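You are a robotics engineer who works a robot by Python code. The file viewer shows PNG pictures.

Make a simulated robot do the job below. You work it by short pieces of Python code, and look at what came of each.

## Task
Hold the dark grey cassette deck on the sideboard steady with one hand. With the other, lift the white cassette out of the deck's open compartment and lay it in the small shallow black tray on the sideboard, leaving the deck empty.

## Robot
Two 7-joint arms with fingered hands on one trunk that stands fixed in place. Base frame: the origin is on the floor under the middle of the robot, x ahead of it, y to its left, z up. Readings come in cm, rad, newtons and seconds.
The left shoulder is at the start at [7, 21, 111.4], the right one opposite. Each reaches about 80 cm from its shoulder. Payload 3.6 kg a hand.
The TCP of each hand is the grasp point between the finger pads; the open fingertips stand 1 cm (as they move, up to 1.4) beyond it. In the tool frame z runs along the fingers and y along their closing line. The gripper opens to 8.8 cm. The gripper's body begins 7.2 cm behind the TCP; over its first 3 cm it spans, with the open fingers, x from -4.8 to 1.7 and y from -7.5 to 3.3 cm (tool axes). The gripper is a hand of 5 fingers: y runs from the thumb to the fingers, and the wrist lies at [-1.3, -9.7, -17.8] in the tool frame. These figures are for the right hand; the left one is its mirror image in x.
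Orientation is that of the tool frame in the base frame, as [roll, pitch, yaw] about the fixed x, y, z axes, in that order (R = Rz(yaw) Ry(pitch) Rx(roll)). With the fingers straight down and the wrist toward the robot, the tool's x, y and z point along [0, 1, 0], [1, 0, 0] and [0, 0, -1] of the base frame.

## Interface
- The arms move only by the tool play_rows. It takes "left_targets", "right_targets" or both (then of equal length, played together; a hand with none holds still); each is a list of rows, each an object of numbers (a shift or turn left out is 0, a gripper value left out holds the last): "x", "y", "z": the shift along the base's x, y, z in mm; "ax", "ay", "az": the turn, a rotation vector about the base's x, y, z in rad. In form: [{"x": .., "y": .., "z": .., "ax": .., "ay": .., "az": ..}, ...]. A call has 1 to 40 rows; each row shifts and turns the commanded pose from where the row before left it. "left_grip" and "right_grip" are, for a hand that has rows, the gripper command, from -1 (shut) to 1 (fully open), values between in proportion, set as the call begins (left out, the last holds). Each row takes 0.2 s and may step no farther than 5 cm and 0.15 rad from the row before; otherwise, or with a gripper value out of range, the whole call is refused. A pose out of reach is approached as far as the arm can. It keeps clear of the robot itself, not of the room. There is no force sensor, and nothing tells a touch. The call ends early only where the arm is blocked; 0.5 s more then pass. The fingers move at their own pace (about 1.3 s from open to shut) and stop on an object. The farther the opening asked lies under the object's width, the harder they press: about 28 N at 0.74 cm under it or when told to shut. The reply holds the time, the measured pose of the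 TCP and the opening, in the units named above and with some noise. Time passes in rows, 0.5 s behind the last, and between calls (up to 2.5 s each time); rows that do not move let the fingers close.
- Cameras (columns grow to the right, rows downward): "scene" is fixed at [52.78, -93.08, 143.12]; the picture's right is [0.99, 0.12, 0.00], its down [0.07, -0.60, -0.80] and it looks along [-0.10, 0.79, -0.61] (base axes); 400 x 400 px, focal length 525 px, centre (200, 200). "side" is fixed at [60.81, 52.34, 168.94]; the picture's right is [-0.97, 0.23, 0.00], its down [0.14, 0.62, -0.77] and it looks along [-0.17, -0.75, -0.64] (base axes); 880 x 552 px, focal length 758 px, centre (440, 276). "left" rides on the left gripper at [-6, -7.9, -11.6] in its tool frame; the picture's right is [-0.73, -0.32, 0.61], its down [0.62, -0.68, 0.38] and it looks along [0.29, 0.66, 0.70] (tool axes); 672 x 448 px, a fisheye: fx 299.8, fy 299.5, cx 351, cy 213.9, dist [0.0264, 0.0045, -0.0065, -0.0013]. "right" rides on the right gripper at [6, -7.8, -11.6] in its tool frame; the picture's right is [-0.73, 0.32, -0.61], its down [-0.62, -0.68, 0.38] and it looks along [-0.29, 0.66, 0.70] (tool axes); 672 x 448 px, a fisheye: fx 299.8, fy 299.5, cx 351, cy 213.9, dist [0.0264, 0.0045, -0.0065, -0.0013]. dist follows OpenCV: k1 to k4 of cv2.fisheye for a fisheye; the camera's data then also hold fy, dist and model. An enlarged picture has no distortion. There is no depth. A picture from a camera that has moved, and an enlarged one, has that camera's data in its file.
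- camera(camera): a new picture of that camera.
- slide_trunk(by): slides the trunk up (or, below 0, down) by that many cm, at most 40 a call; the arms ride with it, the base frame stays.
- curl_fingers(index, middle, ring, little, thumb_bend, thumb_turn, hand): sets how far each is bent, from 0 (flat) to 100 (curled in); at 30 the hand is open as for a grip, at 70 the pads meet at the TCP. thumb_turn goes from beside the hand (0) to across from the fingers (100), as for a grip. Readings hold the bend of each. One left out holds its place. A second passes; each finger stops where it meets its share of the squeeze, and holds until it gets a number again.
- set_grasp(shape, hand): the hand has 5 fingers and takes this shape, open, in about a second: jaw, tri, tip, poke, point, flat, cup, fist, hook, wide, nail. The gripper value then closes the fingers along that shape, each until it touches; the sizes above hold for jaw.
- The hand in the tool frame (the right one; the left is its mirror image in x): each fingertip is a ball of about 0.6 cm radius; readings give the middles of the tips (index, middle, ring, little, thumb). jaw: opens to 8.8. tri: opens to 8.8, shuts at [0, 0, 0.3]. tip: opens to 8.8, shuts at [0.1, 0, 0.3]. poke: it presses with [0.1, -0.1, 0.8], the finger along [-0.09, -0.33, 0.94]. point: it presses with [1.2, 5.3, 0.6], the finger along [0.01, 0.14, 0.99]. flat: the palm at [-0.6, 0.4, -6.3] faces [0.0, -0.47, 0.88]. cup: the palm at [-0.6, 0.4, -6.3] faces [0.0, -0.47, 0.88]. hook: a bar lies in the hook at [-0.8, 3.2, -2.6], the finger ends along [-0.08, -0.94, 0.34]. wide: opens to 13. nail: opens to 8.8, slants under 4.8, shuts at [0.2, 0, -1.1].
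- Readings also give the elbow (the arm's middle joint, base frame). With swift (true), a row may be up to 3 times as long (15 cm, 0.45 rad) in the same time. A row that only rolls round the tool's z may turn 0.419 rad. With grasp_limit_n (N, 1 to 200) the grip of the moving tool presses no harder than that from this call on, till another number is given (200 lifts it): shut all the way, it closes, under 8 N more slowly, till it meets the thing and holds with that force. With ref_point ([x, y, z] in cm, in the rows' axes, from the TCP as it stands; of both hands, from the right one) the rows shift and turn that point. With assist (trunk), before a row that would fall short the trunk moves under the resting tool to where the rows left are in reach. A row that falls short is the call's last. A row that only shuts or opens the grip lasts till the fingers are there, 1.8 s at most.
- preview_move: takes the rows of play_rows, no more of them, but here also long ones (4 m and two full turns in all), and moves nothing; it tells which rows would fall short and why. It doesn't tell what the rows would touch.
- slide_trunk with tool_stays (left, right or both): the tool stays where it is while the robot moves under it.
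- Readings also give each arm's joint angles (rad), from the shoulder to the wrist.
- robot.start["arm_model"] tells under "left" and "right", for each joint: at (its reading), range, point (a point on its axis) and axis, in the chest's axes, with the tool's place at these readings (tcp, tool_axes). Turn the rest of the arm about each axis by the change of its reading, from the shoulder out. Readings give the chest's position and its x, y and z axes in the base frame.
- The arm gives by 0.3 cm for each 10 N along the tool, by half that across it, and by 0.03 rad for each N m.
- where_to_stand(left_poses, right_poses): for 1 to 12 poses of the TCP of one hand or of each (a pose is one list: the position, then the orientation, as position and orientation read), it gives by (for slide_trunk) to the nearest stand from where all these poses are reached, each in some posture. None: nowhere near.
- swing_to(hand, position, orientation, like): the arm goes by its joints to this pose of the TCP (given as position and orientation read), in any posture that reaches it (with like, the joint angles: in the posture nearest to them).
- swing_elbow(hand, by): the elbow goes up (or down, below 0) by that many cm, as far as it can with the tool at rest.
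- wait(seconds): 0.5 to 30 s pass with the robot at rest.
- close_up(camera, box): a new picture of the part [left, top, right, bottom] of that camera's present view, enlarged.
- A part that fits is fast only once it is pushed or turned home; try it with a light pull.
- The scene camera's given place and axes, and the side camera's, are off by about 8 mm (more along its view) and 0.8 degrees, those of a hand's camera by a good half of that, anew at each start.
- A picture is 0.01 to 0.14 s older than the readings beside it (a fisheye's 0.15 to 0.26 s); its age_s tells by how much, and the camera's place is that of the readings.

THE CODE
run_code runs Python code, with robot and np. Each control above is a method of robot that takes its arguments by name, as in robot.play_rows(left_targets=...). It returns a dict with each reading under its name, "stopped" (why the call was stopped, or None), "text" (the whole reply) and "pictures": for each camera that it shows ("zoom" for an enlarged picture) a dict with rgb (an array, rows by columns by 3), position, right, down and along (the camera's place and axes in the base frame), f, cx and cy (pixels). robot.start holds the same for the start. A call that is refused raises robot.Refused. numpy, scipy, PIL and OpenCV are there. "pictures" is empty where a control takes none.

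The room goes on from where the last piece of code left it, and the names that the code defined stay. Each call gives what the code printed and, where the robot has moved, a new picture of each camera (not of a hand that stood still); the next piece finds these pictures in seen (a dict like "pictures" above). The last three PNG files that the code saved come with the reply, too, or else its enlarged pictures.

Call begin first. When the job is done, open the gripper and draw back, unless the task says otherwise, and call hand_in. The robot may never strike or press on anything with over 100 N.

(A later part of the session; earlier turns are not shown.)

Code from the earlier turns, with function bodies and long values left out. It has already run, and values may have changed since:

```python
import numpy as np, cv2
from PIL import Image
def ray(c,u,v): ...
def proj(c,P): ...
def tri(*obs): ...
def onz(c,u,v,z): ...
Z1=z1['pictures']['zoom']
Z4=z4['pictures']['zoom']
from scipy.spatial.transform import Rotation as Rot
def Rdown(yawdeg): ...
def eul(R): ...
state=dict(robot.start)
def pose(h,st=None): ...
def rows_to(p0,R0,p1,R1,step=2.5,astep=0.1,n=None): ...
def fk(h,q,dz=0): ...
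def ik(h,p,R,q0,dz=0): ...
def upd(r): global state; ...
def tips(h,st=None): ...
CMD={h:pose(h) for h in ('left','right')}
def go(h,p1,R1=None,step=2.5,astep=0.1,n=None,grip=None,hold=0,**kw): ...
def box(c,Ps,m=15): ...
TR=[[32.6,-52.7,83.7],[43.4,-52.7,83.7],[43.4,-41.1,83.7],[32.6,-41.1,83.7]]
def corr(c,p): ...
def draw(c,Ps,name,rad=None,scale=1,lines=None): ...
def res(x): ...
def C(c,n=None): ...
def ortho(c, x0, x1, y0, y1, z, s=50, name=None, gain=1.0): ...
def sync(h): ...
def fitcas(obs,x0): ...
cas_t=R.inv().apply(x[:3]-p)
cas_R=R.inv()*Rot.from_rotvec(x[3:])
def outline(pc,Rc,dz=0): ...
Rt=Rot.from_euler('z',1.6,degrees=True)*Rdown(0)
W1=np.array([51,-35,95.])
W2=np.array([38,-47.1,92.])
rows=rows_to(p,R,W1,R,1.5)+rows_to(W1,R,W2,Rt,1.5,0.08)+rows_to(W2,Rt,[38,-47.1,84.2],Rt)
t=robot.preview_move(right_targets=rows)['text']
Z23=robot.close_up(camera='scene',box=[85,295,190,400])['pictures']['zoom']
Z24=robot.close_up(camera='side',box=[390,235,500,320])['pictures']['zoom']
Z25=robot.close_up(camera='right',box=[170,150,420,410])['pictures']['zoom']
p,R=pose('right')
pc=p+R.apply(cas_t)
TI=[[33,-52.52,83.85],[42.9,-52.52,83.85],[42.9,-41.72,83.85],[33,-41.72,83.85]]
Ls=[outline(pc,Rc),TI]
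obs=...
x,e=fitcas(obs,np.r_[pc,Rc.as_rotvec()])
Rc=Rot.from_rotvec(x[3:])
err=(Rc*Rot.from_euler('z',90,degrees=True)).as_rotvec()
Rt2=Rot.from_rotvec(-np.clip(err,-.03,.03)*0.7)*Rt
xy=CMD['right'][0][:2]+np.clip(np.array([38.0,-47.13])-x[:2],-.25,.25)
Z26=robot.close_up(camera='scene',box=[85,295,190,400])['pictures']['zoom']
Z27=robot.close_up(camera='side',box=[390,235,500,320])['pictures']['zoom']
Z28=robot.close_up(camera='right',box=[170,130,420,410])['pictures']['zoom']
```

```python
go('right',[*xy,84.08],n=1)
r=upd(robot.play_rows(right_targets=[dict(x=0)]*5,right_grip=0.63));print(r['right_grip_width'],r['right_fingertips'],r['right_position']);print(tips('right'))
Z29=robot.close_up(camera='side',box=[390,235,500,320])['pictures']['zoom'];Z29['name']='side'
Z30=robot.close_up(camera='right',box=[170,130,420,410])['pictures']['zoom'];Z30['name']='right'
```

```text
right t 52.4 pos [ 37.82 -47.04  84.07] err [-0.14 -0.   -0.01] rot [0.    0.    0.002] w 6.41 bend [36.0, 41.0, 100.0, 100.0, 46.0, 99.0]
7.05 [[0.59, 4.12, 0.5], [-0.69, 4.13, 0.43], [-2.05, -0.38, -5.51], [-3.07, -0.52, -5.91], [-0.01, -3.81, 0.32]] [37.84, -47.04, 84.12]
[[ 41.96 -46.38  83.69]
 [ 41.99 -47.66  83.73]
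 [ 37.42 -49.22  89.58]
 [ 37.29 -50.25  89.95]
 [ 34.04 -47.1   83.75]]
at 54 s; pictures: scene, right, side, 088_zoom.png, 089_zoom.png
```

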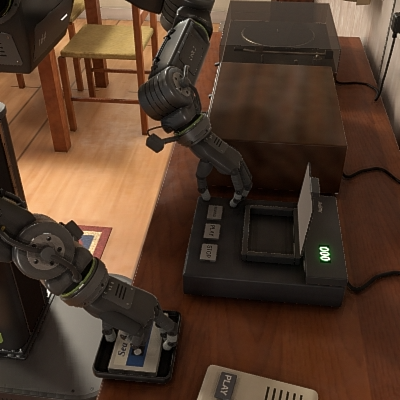

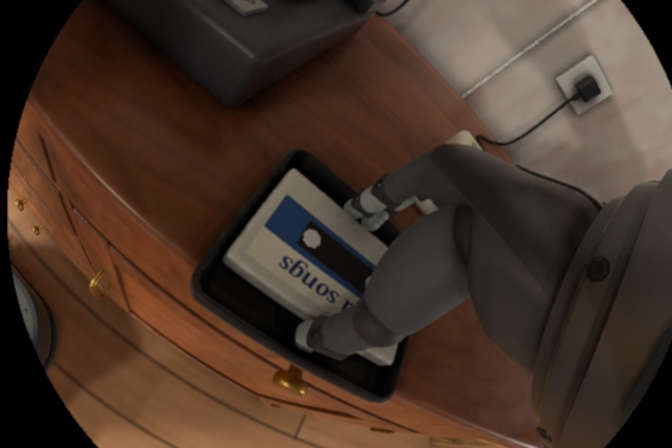

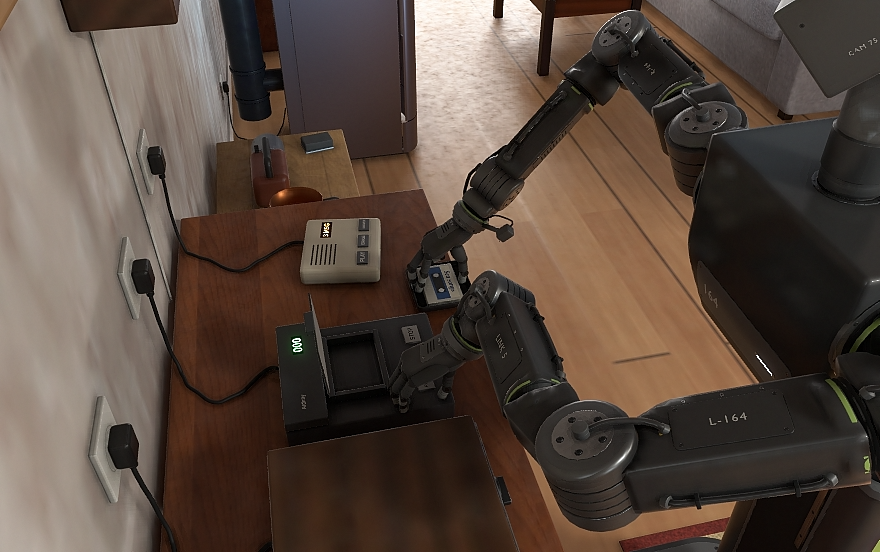

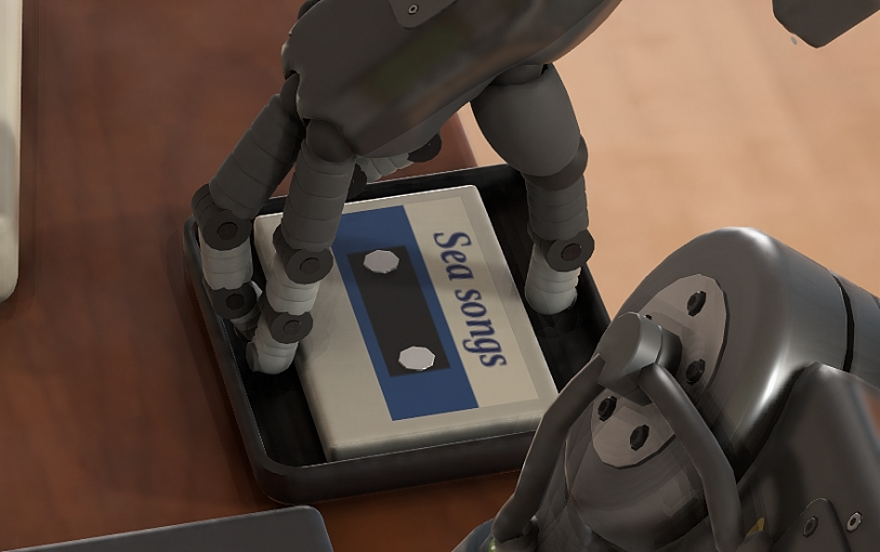

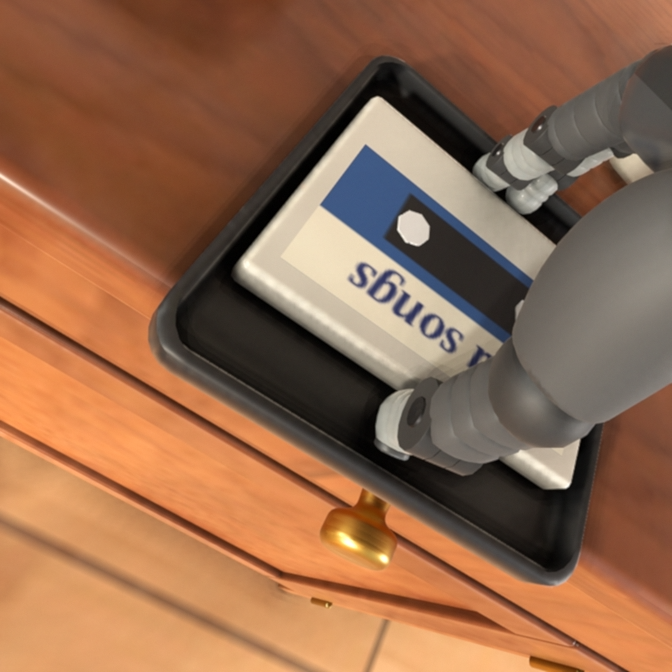

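```python
go('right',[xy[0]+0.05,xy[1],86.2],step=0.4)
go('right',[xy[0],xy[1],92],step=1.2)
go('right',[33,-47,103],Rdown(0),step=2,grip=1)
p,R=CMD['left']
go('left',[p[0],p[1],90],step=0.6)
go('left',[p[0],p[1],100],step=1.5)
go('left',[42,-10,108],step=2,grip=1,hold=3)
upd(robot.wait(seconds=2))
Z31=robot.close_up(camera='scene',box=[85,295,190,400])['pictures']['zoom'];Z31['name']='scene'
Z32=robot.close_up(camera='scene',box=[170,150,360,340])['pictures']['zoom'];Z32['name']='scene'
c=robot.camera(camera='right')['pictures']['right'];c['name']='right'
Z33=robot.close_up(camera='right',box=box(C(c),TR,12))['pictures']['zoom'];Z33['name']='right'
Image.fromarray(np.hstack([Z4['rgb'],Z31['rgb']])).save('a.png')
Image.fromarray(np.hstack([Z1['rgb'],Z32['rgb']])).save('b.png')
ortho(C(Z33),31,45,-54,-40,84.0,name='c.png',gain=1.2);
```

```text
right t 55.7 pos [ 37.98 -47.    86.25] err [-0.03  0.04  0.05] rot [-0.002  0.     0.   ] w 7.23 bend [37.0, 38.0, 95.0, 96.0, 38.0, 98.0]
right t 58.0 pos [ 37.94 -47.    92.02] err [-0.02  0.04  0.02] rot [-0.002  0.    -0.002] w 7.22 bend [37.0, 38.0, 95.0, 96.0, 38.0, 98.0]
right t 60.2 pos [ 33.09 -46.85 102.99] err [ 0.09  0.15 -0.01] rot [-0.007 -0.006  0.002] w 8.22 bend [30.0, 30.0, 95.0, 96.0, 33.0, 97.0]
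left t 61.7 pos [ 46.77 -18.79  89.87] err [-0.03  0.01 -0.13] rot [ 0.002  0.001 -0.001] w 4.33 bend [50.0, 50.0, 50.0, 50.0, 50.0, 100.0]
left t 63.6 pos [ 46.77 -18.82  99.82] err [-0.03 -0.02 -0.18] rot [-0.001 -0.    -0.004] w 4.35 bend [50.0, 50.0, 50.0, 50.0, 50.0, 100.0]
left t 66.6 pos [ 41.87 -10.02 107.98] err [-0.13 -0.02 -0.02] rot [ 0.005 -0.001 -0.004] w 8.18 bend [31.0, 30.0, 29.0, 30.0, 35.0, 97.0]
at 69 s; pictures: scene, right, left, side, a.png, b.png, c.png
```

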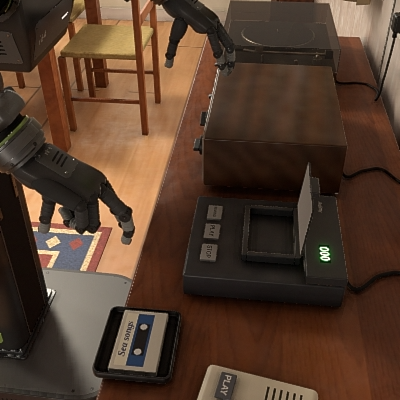

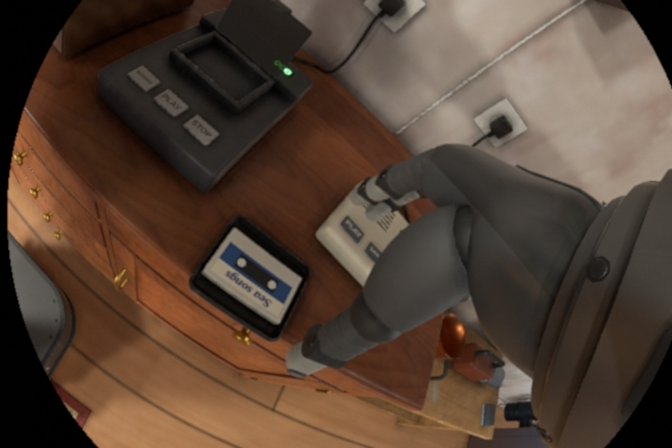

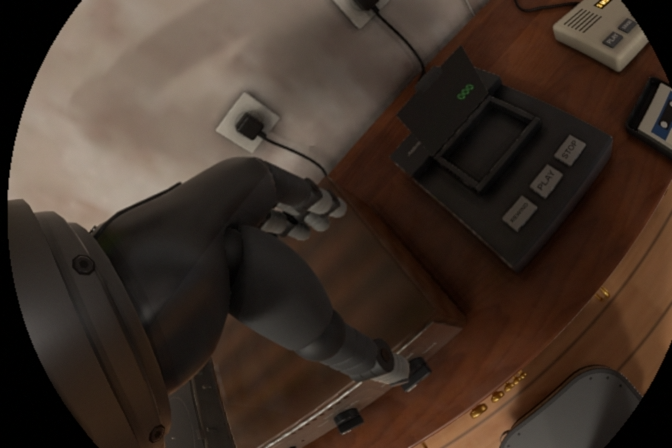

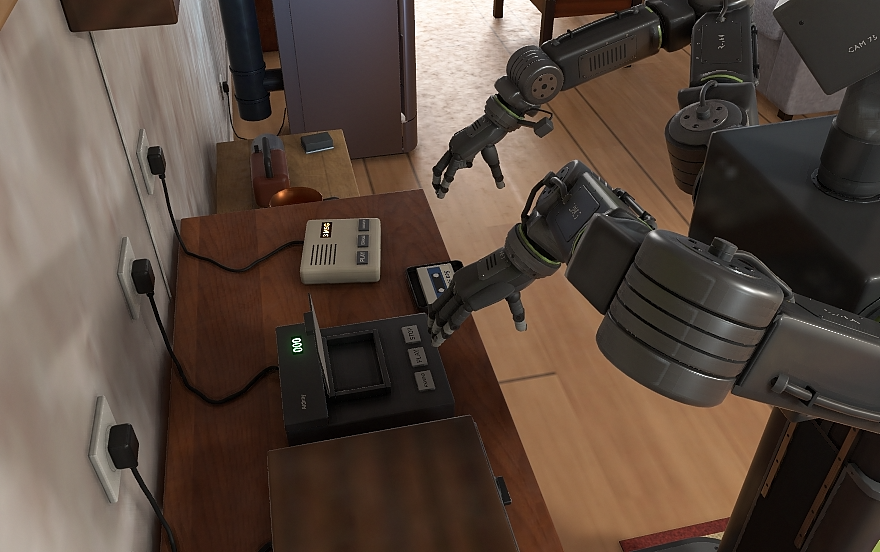

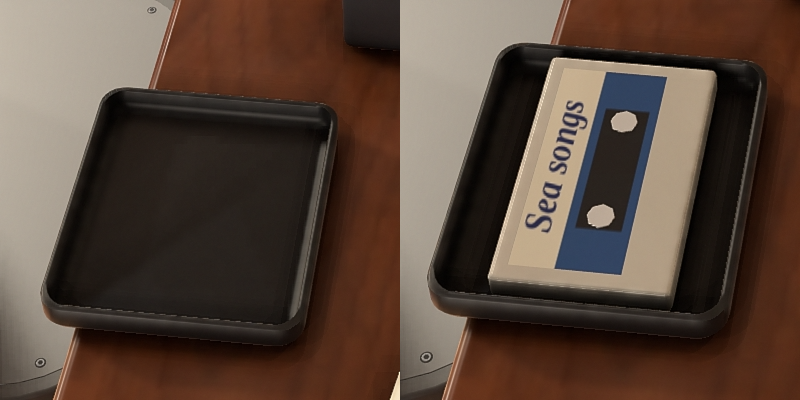

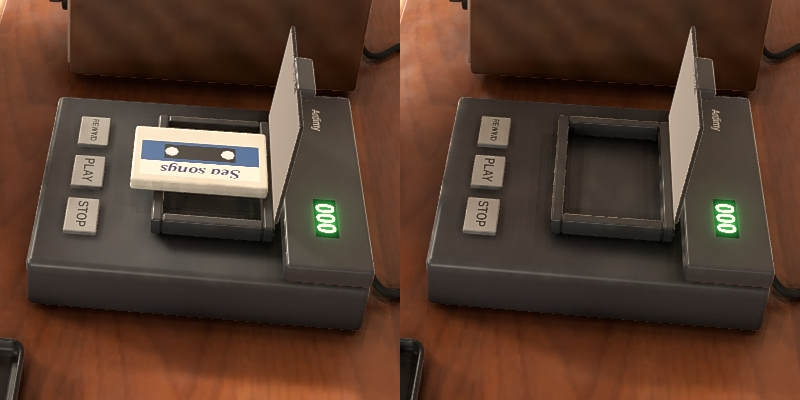

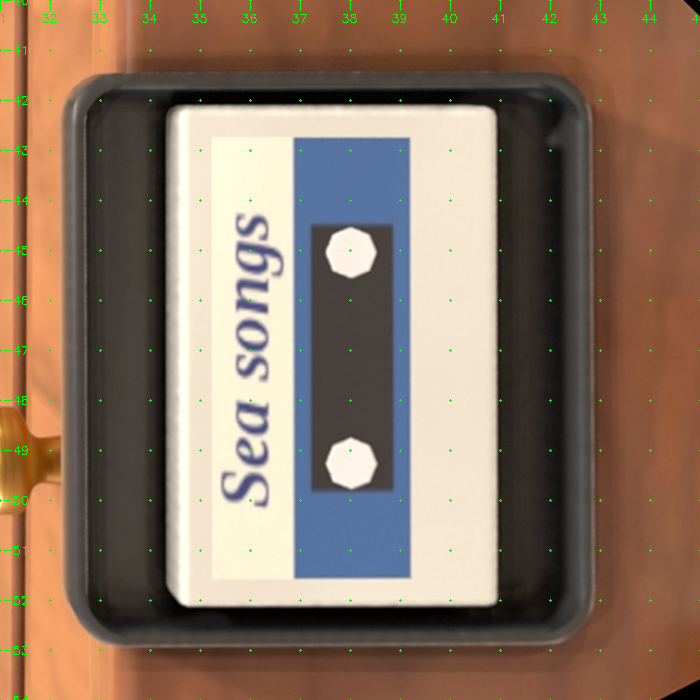

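Request:
hand_in()

```text
Handed in.
```

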